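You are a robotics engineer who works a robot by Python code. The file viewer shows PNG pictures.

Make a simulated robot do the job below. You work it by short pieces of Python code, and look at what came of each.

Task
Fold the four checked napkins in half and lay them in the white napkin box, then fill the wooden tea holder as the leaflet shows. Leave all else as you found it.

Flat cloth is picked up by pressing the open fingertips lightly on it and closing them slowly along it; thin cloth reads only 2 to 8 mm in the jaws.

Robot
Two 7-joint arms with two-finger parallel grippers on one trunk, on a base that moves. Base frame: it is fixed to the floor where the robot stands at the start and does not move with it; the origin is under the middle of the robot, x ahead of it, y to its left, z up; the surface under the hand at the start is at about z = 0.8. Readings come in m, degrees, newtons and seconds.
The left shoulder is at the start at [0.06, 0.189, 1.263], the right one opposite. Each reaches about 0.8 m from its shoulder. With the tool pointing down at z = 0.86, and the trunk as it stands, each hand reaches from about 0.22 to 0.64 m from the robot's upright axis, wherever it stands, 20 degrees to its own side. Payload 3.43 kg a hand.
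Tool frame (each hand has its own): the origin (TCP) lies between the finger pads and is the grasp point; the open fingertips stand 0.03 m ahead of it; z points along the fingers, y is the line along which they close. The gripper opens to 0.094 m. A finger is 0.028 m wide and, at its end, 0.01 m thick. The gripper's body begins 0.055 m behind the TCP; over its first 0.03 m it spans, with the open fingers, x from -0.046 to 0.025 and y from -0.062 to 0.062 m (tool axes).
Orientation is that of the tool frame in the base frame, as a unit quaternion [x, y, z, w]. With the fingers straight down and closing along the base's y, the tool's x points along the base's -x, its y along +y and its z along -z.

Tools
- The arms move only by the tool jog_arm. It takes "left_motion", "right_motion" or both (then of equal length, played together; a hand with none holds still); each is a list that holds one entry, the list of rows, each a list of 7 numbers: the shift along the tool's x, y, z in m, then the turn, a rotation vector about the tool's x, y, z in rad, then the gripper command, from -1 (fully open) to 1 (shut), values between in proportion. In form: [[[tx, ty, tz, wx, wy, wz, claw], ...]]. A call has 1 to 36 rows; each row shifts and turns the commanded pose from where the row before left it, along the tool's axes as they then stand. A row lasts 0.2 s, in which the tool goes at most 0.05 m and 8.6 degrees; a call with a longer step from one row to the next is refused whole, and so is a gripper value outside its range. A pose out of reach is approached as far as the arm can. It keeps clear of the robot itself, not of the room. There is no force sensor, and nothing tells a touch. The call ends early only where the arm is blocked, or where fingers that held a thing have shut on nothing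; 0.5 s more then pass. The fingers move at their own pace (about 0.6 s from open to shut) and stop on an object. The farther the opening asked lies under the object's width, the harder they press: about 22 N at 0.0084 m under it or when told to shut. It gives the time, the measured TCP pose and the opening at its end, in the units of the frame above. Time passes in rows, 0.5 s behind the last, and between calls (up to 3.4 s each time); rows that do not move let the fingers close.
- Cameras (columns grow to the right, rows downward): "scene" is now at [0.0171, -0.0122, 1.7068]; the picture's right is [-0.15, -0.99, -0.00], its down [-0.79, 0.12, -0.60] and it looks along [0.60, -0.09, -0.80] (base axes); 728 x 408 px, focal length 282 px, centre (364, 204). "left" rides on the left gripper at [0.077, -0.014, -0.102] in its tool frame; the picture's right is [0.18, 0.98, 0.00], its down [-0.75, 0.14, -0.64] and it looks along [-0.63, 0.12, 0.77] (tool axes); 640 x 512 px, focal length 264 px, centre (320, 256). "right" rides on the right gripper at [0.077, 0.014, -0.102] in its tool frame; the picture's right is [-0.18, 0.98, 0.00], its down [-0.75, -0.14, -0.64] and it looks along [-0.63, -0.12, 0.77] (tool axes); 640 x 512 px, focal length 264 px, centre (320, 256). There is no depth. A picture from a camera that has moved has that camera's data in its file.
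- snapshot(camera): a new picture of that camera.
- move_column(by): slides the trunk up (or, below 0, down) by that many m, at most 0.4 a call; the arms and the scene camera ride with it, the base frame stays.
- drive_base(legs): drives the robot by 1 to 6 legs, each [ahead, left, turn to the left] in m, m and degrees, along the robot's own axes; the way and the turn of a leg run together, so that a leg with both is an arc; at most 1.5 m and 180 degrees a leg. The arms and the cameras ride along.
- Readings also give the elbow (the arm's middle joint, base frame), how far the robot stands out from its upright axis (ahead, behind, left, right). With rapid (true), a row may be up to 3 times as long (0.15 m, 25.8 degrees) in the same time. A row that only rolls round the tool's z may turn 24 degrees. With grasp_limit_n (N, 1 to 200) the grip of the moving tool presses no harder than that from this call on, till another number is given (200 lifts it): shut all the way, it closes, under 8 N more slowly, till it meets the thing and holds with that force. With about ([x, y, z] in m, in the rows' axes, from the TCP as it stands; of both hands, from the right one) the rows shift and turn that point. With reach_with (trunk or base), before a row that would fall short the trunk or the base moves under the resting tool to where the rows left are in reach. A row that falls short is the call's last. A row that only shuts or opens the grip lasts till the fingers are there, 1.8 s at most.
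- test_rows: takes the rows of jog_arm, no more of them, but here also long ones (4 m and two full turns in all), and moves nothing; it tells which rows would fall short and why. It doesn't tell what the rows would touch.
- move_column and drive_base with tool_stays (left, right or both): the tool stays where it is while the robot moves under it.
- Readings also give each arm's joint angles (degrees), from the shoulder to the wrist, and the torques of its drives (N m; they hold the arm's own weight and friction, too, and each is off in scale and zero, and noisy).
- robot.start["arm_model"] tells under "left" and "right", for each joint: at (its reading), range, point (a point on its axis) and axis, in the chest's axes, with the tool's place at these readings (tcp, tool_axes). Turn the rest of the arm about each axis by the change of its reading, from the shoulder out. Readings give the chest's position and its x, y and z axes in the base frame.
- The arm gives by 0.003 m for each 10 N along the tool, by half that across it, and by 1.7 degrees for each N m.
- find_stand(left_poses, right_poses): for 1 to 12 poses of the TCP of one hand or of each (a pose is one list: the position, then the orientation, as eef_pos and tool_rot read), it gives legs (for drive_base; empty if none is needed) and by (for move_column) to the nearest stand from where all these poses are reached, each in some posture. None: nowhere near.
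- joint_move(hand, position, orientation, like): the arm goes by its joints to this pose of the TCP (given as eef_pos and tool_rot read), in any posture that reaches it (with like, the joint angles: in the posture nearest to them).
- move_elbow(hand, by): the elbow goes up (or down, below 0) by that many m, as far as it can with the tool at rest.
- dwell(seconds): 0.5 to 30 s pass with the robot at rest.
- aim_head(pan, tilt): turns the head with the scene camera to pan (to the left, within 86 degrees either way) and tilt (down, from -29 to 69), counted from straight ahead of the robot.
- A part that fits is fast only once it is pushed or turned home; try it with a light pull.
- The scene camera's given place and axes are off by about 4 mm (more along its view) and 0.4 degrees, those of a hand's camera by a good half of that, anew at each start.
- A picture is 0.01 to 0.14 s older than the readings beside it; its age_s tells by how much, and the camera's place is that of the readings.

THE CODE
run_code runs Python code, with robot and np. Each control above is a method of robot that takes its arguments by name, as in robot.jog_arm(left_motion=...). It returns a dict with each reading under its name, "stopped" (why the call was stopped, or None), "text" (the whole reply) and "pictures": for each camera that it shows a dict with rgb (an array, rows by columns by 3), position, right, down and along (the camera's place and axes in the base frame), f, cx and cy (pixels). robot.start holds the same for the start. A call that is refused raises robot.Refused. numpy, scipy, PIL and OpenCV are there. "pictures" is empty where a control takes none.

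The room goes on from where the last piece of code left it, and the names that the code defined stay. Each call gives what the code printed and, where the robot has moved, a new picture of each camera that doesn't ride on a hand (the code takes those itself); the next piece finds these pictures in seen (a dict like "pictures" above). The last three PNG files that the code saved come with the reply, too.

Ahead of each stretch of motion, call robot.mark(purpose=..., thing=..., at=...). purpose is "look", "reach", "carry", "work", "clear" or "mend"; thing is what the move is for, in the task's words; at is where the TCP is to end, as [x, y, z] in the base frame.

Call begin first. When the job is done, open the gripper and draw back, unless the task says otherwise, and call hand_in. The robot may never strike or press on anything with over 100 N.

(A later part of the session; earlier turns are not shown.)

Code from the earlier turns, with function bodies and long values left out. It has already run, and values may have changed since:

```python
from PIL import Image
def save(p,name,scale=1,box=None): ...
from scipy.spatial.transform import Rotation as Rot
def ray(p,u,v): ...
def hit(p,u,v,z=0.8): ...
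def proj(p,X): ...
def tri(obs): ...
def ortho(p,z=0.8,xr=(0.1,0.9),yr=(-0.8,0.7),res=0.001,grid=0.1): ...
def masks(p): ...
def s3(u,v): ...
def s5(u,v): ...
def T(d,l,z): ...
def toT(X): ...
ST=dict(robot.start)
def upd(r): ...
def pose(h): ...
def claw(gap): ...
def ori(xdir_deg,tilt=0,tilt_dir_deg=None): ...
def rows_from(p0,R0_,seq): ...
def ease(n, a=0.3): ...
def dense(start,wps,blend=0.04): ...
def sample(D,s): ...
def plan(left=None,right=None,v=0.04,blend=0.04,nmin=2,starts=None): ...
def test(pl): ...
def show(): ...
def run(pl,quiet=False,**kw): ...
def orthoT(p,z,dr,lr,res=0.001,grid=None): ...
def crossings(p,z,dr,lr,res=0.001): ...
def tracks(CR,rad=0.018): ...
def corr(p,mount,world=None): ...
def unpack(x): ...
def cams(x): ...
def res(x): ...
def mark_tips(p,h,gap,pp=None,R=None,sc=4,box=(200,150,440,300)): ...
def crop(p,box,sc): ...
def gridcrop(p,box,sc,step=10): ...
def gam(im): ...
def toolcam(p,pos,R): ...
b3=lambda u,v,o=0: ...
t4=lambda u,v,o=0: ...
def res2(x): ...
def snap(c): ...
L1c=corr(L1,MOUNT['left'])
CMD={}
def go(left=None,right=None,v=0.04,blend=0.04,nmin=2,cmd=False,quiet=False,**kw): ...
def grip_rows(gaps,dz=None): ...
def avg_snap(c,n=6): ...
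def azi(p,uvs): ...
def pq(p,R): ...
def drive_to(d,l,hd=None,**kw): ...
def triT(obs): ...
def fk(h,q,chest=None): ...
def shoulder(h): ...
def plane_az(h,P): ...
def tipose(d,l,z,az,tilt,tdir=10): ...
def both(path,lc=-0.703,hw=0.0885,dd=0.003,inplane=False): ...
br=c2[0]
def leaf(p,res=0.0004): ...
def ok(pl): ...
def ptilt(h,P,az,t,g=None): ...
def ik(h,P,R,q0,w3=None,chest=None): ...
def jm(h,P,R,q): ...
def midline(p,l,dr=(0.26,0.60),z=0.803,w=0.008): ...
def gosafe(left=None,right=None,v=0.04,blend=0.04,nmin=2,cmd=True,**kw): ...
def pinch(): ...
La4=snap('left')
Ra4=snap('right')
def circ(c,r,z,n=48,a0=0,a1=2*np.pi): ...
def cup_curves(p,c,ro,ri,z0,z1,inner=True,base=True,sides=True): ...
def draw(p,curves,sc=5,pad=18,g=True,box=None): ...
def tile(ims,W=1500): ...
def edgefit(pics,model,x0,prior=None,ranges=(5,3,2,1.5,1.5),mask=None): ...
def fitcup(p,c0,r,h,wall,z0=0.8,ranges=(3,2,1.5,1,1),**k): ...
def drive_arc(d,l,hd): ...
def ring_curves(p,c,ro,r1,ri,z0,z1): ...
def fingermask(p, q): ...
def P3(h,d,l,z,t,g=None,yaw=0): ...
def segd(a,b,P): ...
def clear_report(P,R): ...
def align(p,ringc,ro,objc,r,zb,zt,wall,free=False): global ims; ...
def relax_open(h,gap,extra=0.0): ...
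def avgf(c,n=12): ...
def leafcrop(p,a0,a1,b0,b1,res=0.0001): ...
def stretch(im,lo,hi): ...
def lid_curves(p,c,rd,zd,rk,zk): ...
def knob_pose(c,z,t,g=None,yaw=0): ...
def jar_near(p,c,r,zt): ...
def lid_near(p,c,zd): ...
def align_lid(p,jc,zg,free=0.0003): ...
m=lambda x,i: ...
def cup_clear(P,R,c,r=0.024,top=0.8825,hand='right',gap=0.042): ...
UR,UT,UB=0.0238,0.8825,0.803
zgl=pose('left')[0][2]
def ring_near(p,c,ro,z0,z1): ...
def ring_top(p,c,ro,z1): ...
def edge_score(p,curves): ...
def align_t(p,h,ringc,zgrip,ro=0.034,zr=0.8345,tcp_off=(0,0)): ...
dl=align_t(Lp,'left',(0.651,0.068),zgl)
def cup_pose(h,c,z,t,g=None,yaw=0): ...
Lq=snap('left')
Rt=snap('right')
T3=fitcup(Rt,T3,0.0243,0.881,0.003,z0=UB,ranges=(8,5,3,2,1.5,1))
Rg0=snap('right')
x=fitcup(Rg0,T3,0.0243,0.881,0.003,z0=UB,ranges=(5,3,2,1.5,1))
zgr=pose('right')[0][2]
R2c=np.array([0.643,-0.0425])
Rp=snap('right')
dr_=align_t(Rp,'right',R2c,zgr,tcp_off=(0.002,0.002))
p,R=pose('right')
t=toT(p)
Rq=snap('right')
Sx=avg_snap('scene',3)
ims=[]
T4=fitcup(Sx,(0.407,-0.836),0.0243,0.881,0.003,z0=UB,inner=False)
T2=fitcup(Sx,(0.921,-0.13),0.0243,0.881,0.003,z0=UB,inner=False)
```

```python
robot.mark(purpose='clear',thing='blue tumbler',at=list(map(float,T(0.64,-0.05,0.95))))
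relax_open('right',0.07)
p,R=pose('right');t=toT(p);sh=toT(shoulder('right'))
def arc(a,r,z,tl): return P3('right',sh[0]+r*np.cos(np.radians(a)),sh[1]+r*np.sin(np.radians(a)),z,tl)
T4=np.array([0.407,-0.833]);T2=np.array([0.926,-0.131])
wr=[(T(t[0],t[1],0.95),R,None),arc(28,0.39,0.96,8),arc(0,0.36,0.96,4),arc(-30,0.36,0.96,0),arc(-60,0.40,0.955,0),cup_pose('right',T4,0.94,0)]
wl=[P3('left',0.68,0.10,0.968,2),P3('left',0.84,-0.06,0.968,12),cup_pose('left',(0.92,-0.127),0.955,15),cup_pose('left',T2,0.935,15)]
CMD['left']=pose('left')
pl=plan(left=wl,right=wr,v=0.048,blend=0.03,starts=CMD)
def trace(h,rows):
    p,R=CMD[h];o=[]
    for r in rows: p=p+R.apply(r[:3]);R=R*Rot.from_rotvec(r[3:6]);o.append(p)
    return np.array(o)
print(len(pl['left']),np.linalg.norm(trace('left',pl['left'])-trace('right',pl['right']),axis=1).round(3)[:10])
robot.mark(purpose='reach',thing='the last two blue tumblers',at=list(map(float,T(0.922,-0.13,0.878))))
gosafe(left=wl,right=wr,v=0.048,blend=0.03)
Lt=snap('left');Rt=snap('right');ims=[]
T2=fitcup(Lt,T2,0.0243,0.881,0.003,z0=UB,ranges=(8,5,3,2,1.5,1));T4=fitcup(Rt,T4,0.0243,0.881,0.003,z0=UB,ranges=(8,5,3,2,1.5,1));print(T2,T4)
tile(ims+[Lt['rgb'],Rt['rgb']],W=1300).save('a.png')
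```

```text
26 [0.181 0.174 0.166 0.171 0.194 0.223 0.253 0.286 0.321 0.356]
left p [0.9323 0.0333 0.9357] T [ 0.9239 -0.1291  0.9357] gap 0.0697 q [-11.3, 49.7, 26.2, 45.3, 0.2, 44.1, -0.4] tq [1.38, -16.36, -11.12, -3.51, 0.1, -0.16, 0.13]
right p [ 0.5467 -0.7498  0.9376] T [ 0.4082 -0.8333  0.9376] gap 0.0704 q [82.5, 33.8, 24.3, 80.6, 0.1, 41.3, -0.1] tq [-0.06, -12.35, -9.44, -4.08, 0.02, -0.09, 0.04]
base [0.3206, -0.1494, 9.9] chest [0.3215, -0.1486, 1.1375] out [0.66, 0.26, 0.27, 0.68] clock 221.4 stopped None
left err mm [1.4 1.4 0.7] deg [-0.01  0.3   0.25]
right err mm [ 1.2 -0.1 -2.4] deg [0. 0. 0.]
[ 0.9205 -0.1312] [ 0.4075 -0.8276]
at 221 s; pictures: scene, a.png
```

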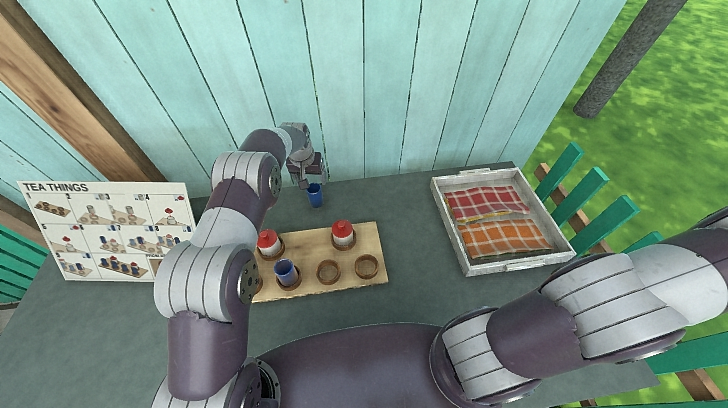

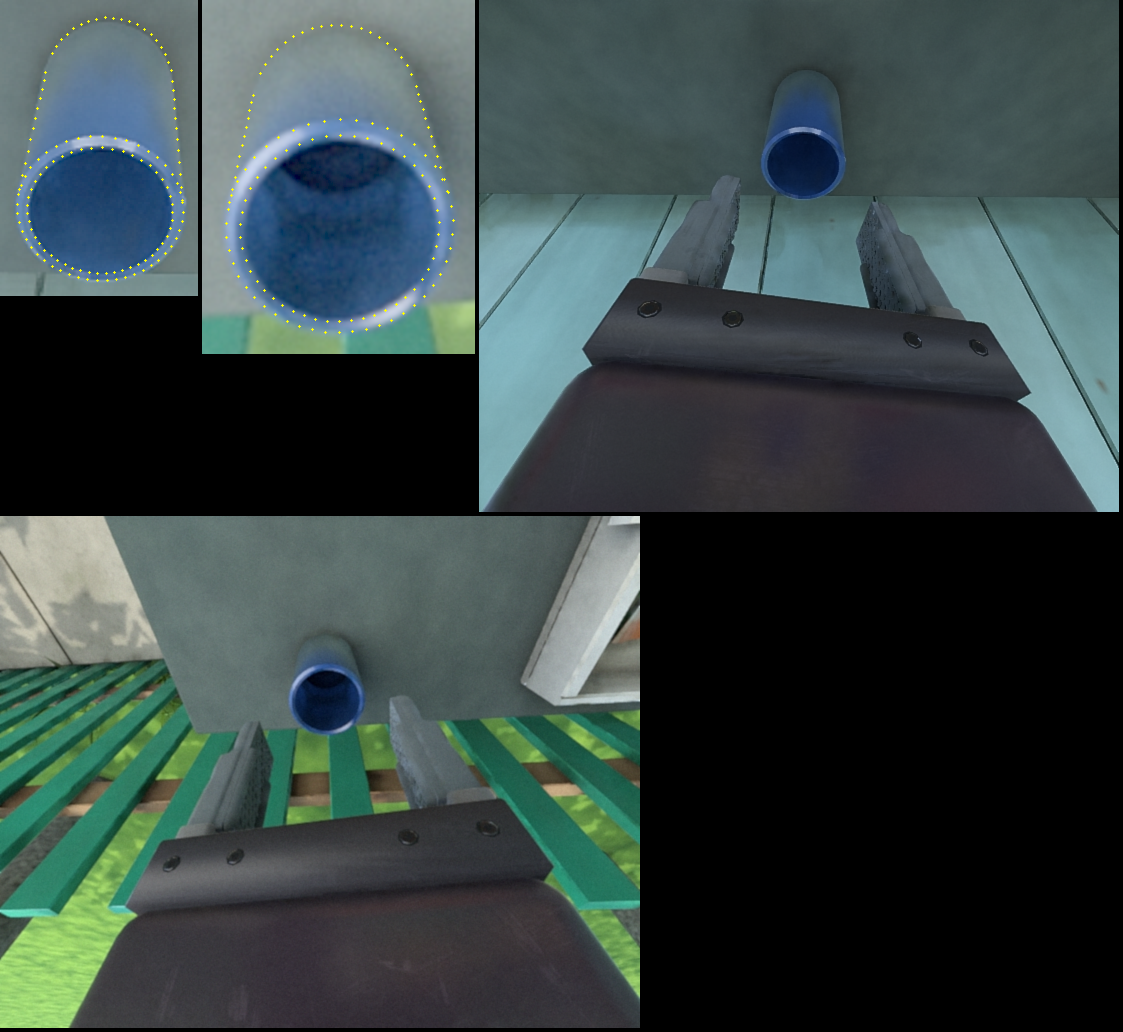

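```python
gosafe(left=[cup_pose('left',T2,0.918,15),cup_pose('left',T2,0.878,15)],right=[cup_pose('right',T4,0.918,0),cup_pose('right',T4,0.878,0)],v=0.02,blend=0.005,cmd=False,quiet=True)
Lg0=snap('left');Rg0=snap('right');ims=[]
x2=fitcup(Lg0,T2,0.0243,0.881,0.003,z0=UB,ranges=(5,3,2,1.5,1));x4=fitcup(Rg0,T4,0.0243,0.881,0.003,z0=UB,ranges=(5,3,2,1.5,1));print(x2,toT(pose('left')[0]),x4,toT(pose('right')[0]))
tile(ims).save('g.png')
assert np.linalg.norm(x2-T2)<0.005 and np.linalg.norm(x4-T4)<0.005
run({'left':grip_rows([None]),'right':grip_rows([None])},grasp_limit_n=12,quiet=True)
zgl=pose('left')[0][2];zgr=pose('right')[0][2];print(ST['left_finger_gap'],ST['right_finger_gap'],zgl,zgr)
assert 0.044<ST['right_finger_gap']<0.053 and 0.044<ST['left_finger_gap']<0.053
robot.mark(purpose='carry',thing='blue tumblers to the third and fourth front rings',at=list(map(float,T(0.647,-0.15,0.889))))
R3c=np.array([0.6505,-0.1525])
wl=[cup_pose('left',T2,0.93,15),cup_pose('left',(0.77,-0.098),0.945,15),cup_pose('left',(0.69,-0.125),0.945,15),cup_pose('left',R3c,0.928,15)]
wr=[cup_pose('right',T4,0.935,0),arc(-60,0.38,0.955,0),arc(-35,0.33,0.955,0),arc(-5,0.31,0.95,0)]
gosafe(left=wl,right=wr,v=0.04,blend=0.02)
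Lp=snap('left');ims=[];dl=align_t(Lp,'left',R3c,zgl,tcp_off=(0.003,-0.001))
tile(ims+[Lp['rgb']]).save('a.png')
```

```text
[ 0.92   -0.1303] [ 0.9168 -0.1309  0.8768] [ 0.4072 -0.827 ] [ 0.4079 -0.8281  0.8778]
0.0517 0.0507 0.8772 0.8777
left p [ 0.6627 -0.0362  0.9267] T [ 0.6463 -0.1507  0.9267] gap 0.0517 q [-25.0, -4.8, 60.1, 102.1, -0.3, 7.4, 0.7] tq [1.24, -8.12, -9.6, -1.47, 0.18, -0.18, 0.07]
right p [ 0.7185 -0.2937  0.9523] T [ 0.6566 -0.414   0.9523] gap 0.0507 q [4.5, 9.9, 33.6, 111.6, 0.1, 24.8, -0.5] tq [-0.54, -8.11, -8.28, -3.09, -0.07, -0.06, 0.05]
base [0.3206, -0.1494, 9.9] chest [0.3211, -0.1477, 1.141] out [0.42, 0.26, 0.28, 0.26] clock 228.1 stopped None
left err mm [-0.8  0.1 -1.3] deg [-0.18 -0.16  0.17]
right err mm [-0.6  0.2  2.3] deg [0.11 0.01 0.21]
ring [ 0.6493 -0.1537] 0.99 obj [ 0.6503 -0.1517  0.9298] 0.59 tcp [ 0.6463 -0.1507  0.9267] top was 0.8802969342186189 move by [-0.0009 -0.0021]
at 228 s; pictures: scene, g.png, a.png
```

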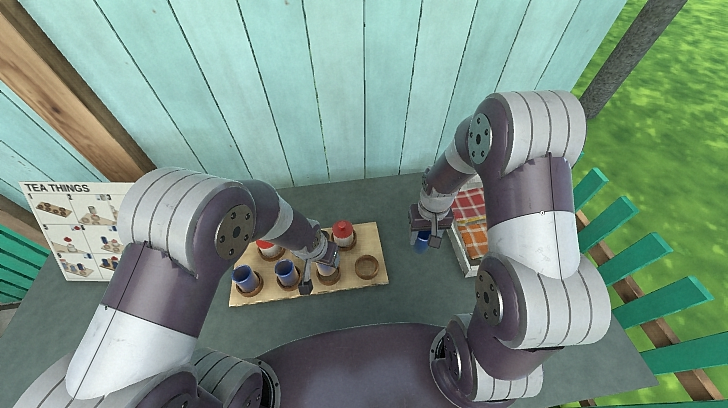

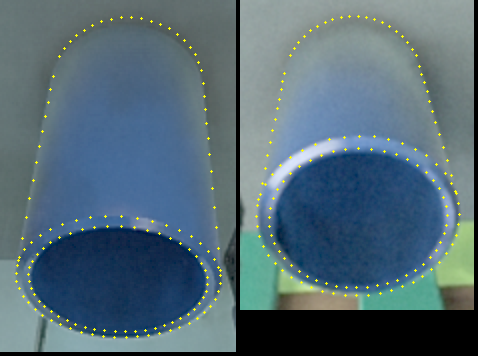

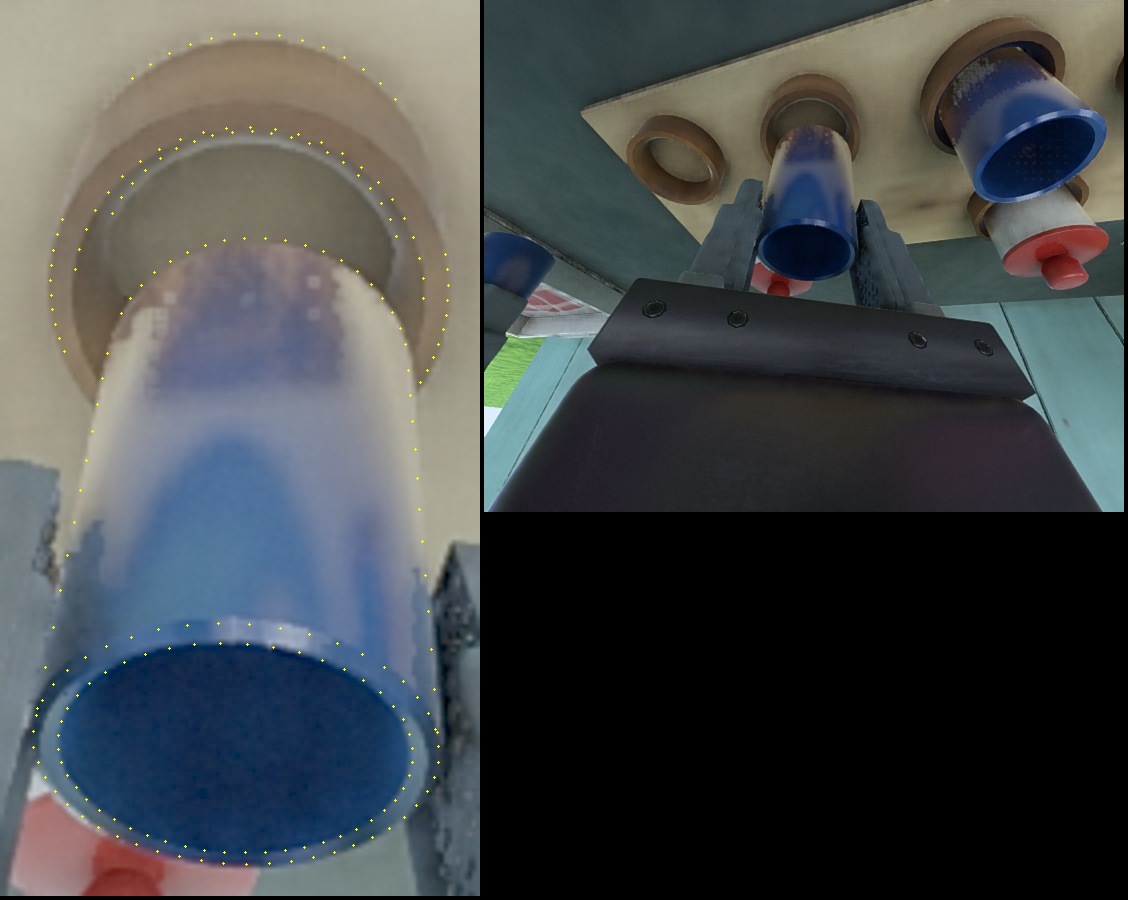

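```python
p,R=pose('left');t=toT(p)
gosafe(left=[(T(t[0]+dl[0],t[1]+dl[1],0.918),R),(T(t[0]+dl[0],t[1]+dl[1],zgl+0.009),R)],v=0.012,blend=0.003,cmd=False)
Lq=snap('left');rise=pose('left')[0][2]-zgl;print('rise',rise)
assert 0.009<rise<0.0145
robot.mark(purpose='clear',thing='blue tumbler',at=list(map(float,T(0.60,0.04,1.0))))
relax_open('left',0.07)
p,R=pose('left');t=toT(p);R4c=np.array([0.6435,-0.2605]);CMD['right']=pose('right')
robot.mark(purpose='carry',thing='blue tumbler to the fourth front ring',at=list(map(float,T(0.6435,-0.2605,0.889))))
gosafe(left=[(T(t[0],t[1],0.95),R,None),P3('left',0.635,-0.08,0.985,6),P3('left',0.61,0.04,1.0,0,-1.0)],right=[cup_pose('right',(0.65,-0.35),0.948,0),cup_pose('right',(0.645,-0.275),0.94,0),cup_pose('right',R4c,0.928,0)],v=0.035,blend=0.02)
Rp=snap('right');ims=[];dr_=align_t(Rp,'right',R4c,zgr)
tile(ims+[Rp['rgb'],gam(crop(Lq,(220,50,440,310),2))],W=1700).save('a.png')
```

```text
left p [ 0.6632 -0.0377  0.8883] T [ 0.6466 -0.1523  0.8883] gap 0.0517 q [-25.4, -0.2, 65.2, 97.4, -4.6, 2.2, 5.4] tq [0.97, -6.5, -7.45, -0.12, 0.17, 0.17, 0.13]
right p [ 0.7182 -0.2936  0.9526] T [ 0.6563 -0.4139  0.9526] gap 0.0507 q [4.5, 9.6, 33.4, 111.7, 0.1, 25.2, -0.5] tq [-0.23, -7.9, -8.17, -3.2, -0.04, -0.04, 0.11]
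base [0.3206, -0.1494, 9.9] chest [0.3207, -0.1473, 1.1388] out [0.42, 0.26, 0.28, 0.26] clock 229.4 stopped None
left err mm [1.1 0.7 2.1] deg [ 0.08 -0.24  0.02]
rise 0.011099999999999999
left p [0.5943 0.1455 0.9994] T [0.6105 0.0401 0.9994] gap 0.0925 q [11.2, -10.0, 43.2, 113.6, 0.1, 33.3, -0.5] tq [1.27, -6.08, -8.11, -1.65, 0.12, 0.14, 0.15]
right p [ 0.6792 -0.1455  0.9277] T [ 0.6436 -0.2612  0.9277] gap 0.0507 q [-23.5, 13.3, 38.1, 105.5, 0.2, 22.9, -0.1] tq [0.05, -9.39, -8.23, -2.78, -0.13, -0.12, 0.16]
base [0.3206, -0.1494, 9.9] chest [0.3207, -0.1466, 1.1423] out [0.41, 0.26, 0.3, 0.27] clock 233.1 stopped None
left err mm [ 0.5  0.2 -0.6] deg [-0.13  0.09 -0.39]
right err mm [ 0.2 -0.7 -0.3] deg [ 0.11  0.03 -0.18]
ring [ 0.6436 -0.2624] 0.93 obj [ 0.6449 -0.2603  0.9291] 0.7 tcp [ 0.6436 -0.2612  0.9277] top was 0.8790595078481931 move by [-0.0013 -0.0021]
at 233 s; pictures: scene, a.png
```

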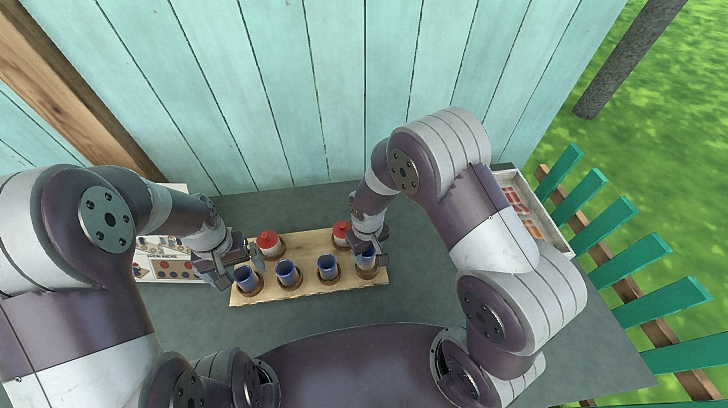

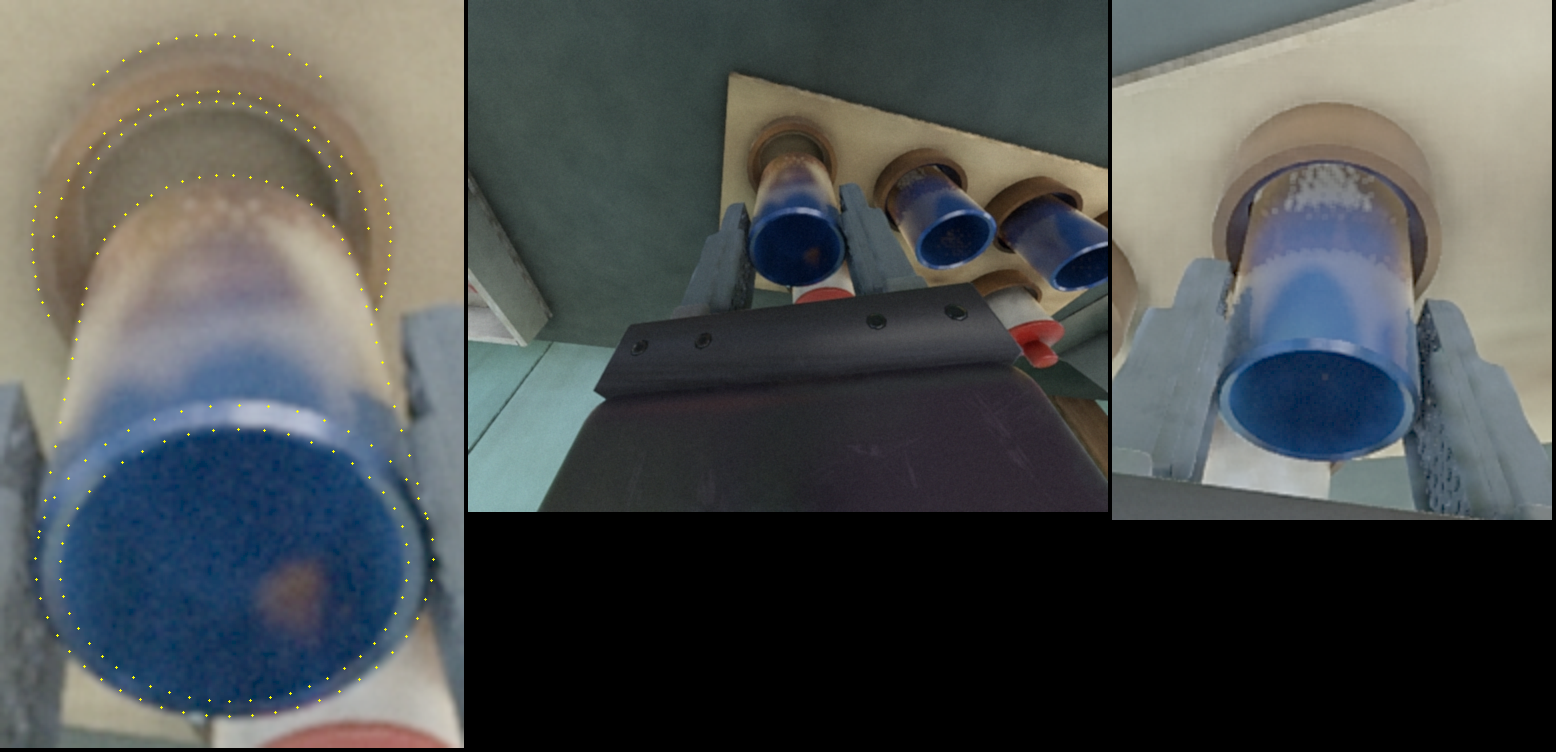

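```python
p,R=pose('right');t=toT(p)
gosafe(right=[(T(t[0]+dr_[0],t[1]+dr_[1],0.919),R),(T(t[0]+dr_[0],t[1]+dr_[1],zgr+0.009),R)],v=0.012,blend=0.003,cmd=False)
rise=pose('right')[0][2]-zgr;print('rise',rise)
assert 0.009<rise<0.0145
robot.mark(purpose='clear',thing='blue tumbler',at=list(map(float,T(0.62,-0.42,1.0))))
relax_open('right',0.07)
p,R=pose('right');t=toT(p)
gosafe(right=[(T(t[0],t[1],0.955),R,None),P3('right',0.62,-0.42,1.0,0,-1.0)],v=0.035,blend=0.02)
Rf=avgf('right',4);Lf=avgf('left',4);Sf=avgf('scene',4)
tile([gam(Lf['rgb']),gam(Rf['rgb'])]).save('a.png');save(Sf,'s.png',4,(210,150,590,320))
tile([gam(crop(Rf,(0,60,260,380),4))]).save('b.png')
```

```text
left p [0.5942 0.1459 0.9995] T [0.6105 0.0405 0.9995] gap 0.0925 q [11.2, -10.0, 43.3, 113.5, 0.1, 33.2, -0.6] tq [1.42, -5.31, -7.76, -2.04, 0.11, 0.07, 0.11]
right p [ 0.6792 -0.1463  0.889 ] T [ 0.6435 -0.262   0.889 ] gap 0.0507 q [-23.4, 18.7, 41.2, 102.9, -0.2, 16.8, 0.1] tq [0.48, -7.87, -5.58, -0.49, -0.06, 0.28, 0.15]
base [0.3206, -0.1494, 9.9] chest [0.3204, -0.1462, 1.1425] out [0.4, 0.26, 0.3, 0.27] clock 234.4 stopped None
right err mm [0.9 1.5 2.3] deg [-0.01 -0.36 -0.  ]
rise 0.011299999999999977
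left p [0.5942 0.145  0.9997] T [0.6104 0.0396 0.9997] gap 0.0925 q [11.2, -10.0, 43.2, 113.5, 0.1, 33.3, -0.6] tq [1.7, -6.0, -7.59, -1.67, 0.09, 0.13, 0.15]
right p [ 0.6834 -0.3057  0.9994] T [ 0.6199 -0.4197  0.9994] gap 0.0928 q [6.3, -3.1, 33.9, 118.4, -0.1, 30.5, 0.2] tq [-0.11, -6.03, -7.41, -3.54, -0.09, -0.16, 0.11]
base [0.3206, -0.1494, 9.9] chest [0.3205, -0.1471, 1.1423] out [0.38, 0.26, 0.3, 0.28] clock 237.9 stopped None
right err mm [-0.1  0.3 -0.6] deg [-0.11 -0.23  0.2 ]
at 238 s; pictures: scene, a.png, s.png, b.png
```

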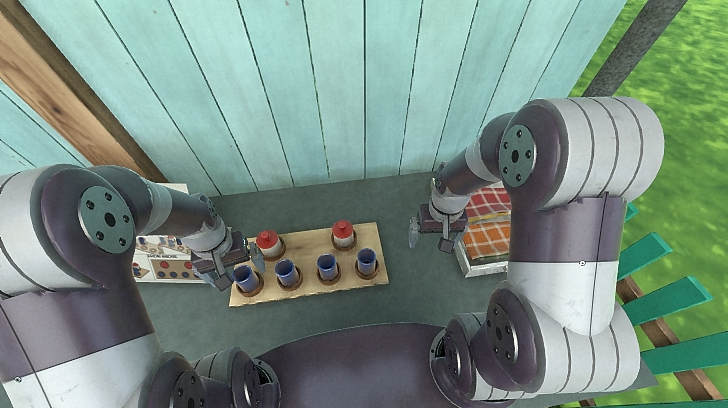

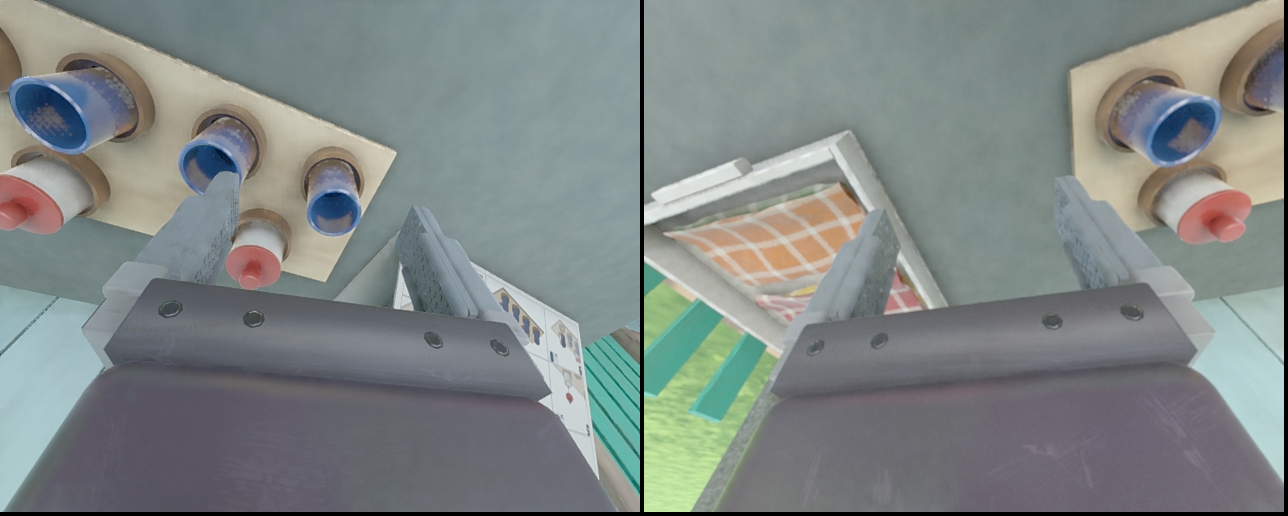

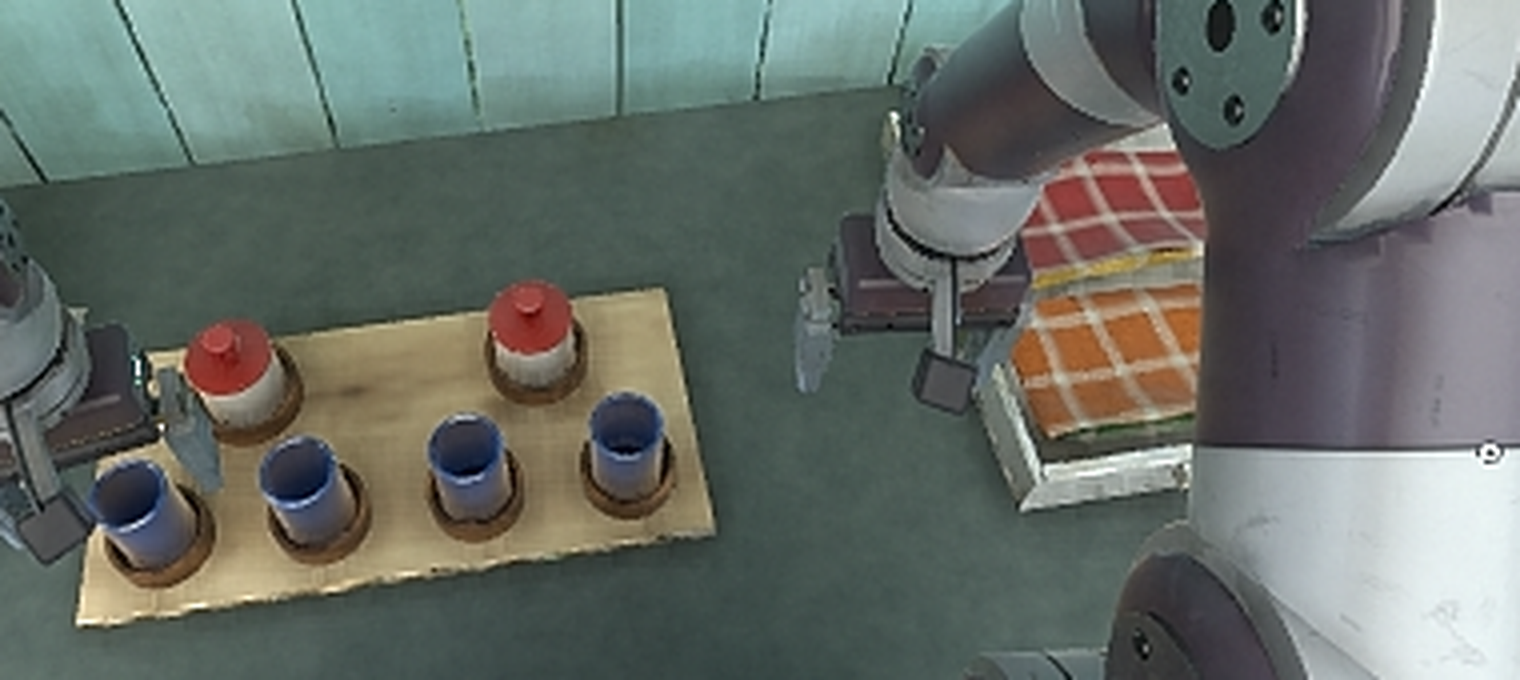

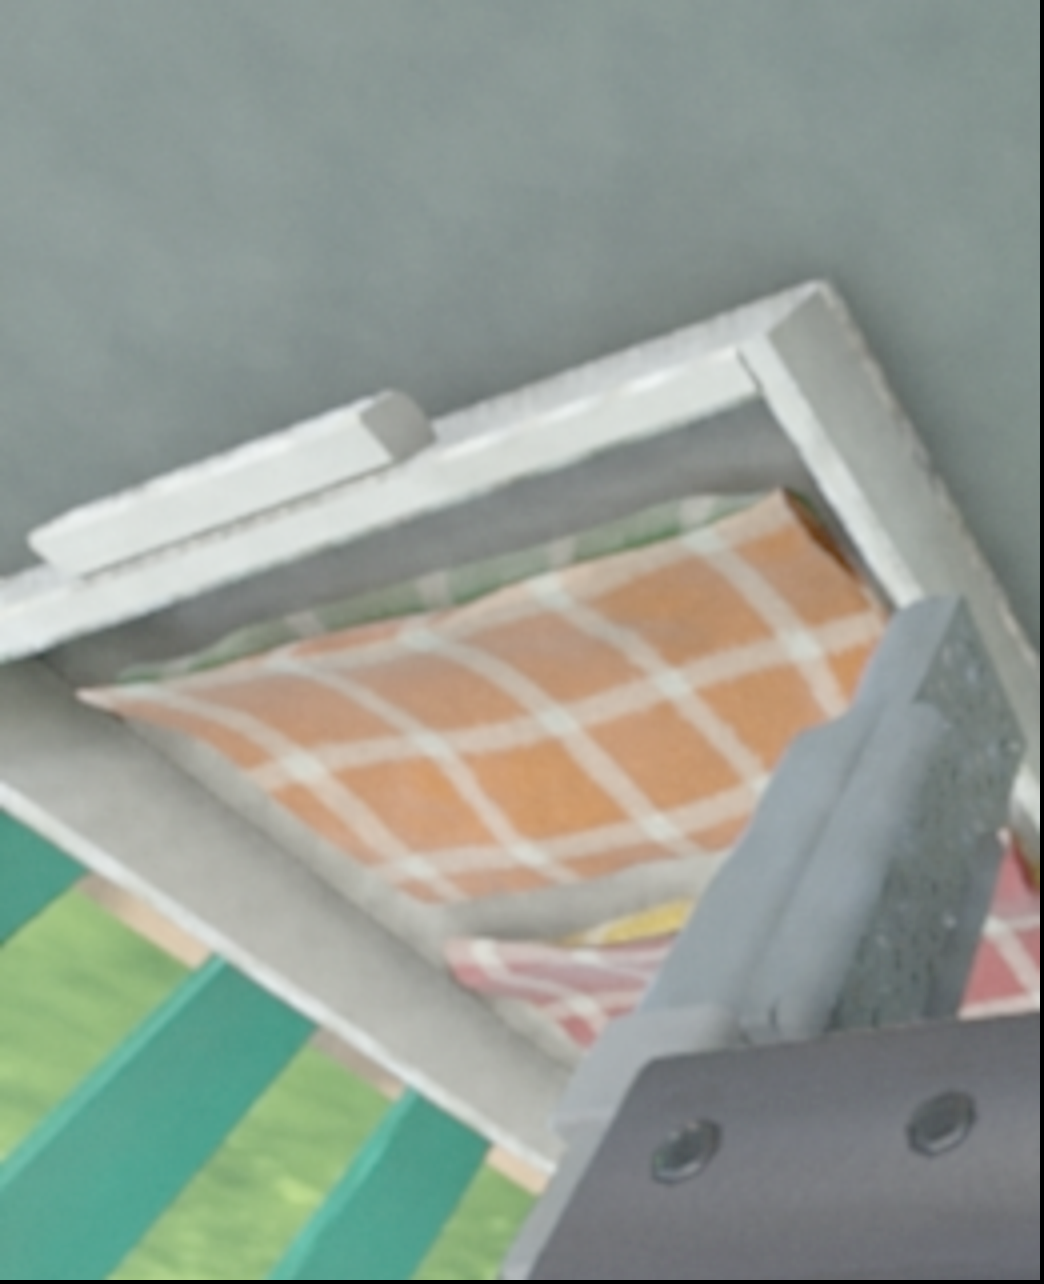

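```python
def from_ortho(p,c,r,z,res=0.0006): return proj(p,T(0.96-r*res,-0.52-c*res,z))
print('red fold',triT([(La4,*from_ortho(La4,322,292,0.82)),(Ra4,*from_ortho(Ra4,905-600,293,0.82))]))
print('orange fold',triT([(La4,*from_ortho(La4,315,540,0.82)),(Rf,420/4,60+638/4)]))
print('box near-left corner now',toT(hit(Rf,822/4,60+280/4,0.803)),'was 0.586,-0.544')
print('board near-left corner now',toT(hit(Lf,396,150,0.814)),'first',toT(hit(L1c,1018/2,399/2,0.814)))
print('leaflet corner now',hit(Sf,212.5,283,0.81),'was',br)
Image.fromarray(orthoT(Sx,0.82,(0.55,0.98),(-0.9,-0.5),res=0.0005,grid=0.05)).save('a.png')
```

```text
red fold (array([ 0.7776, -0.7078,  0.8277]), [[-0.2, -0.1], [-0.2, 0.1]])
orange fold (array([ 0.6322, -0.7049,  0.8256]), [[-1.7, -0.5], [1.0, 1.5]])
box near-left corner now [ 0.5797 -0.539   0.803 ] was 0.586,-0.544
board near-left corner now [0.5966 0.118  0.814 ] first [0.5973 0.1228 0.814 ]
leaflet corner now [0.6292 0.2928 0.81  ] was [0.6278 0.2987 0.8102]
at 238 s; pictures: a.png
```

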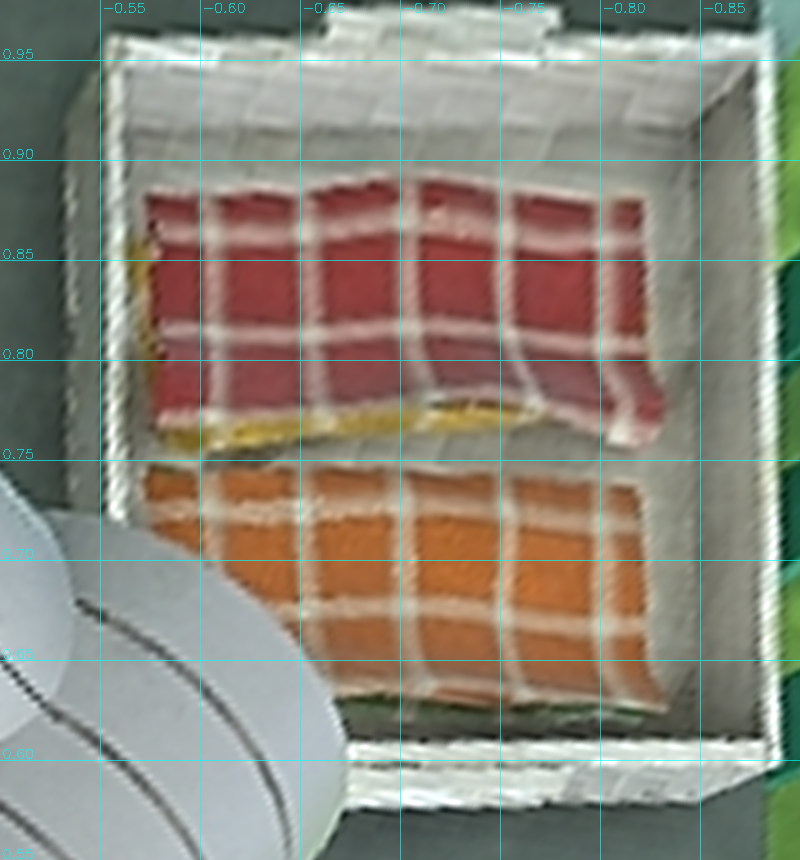

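Request:
hand_in()

```text
Handed in.
```

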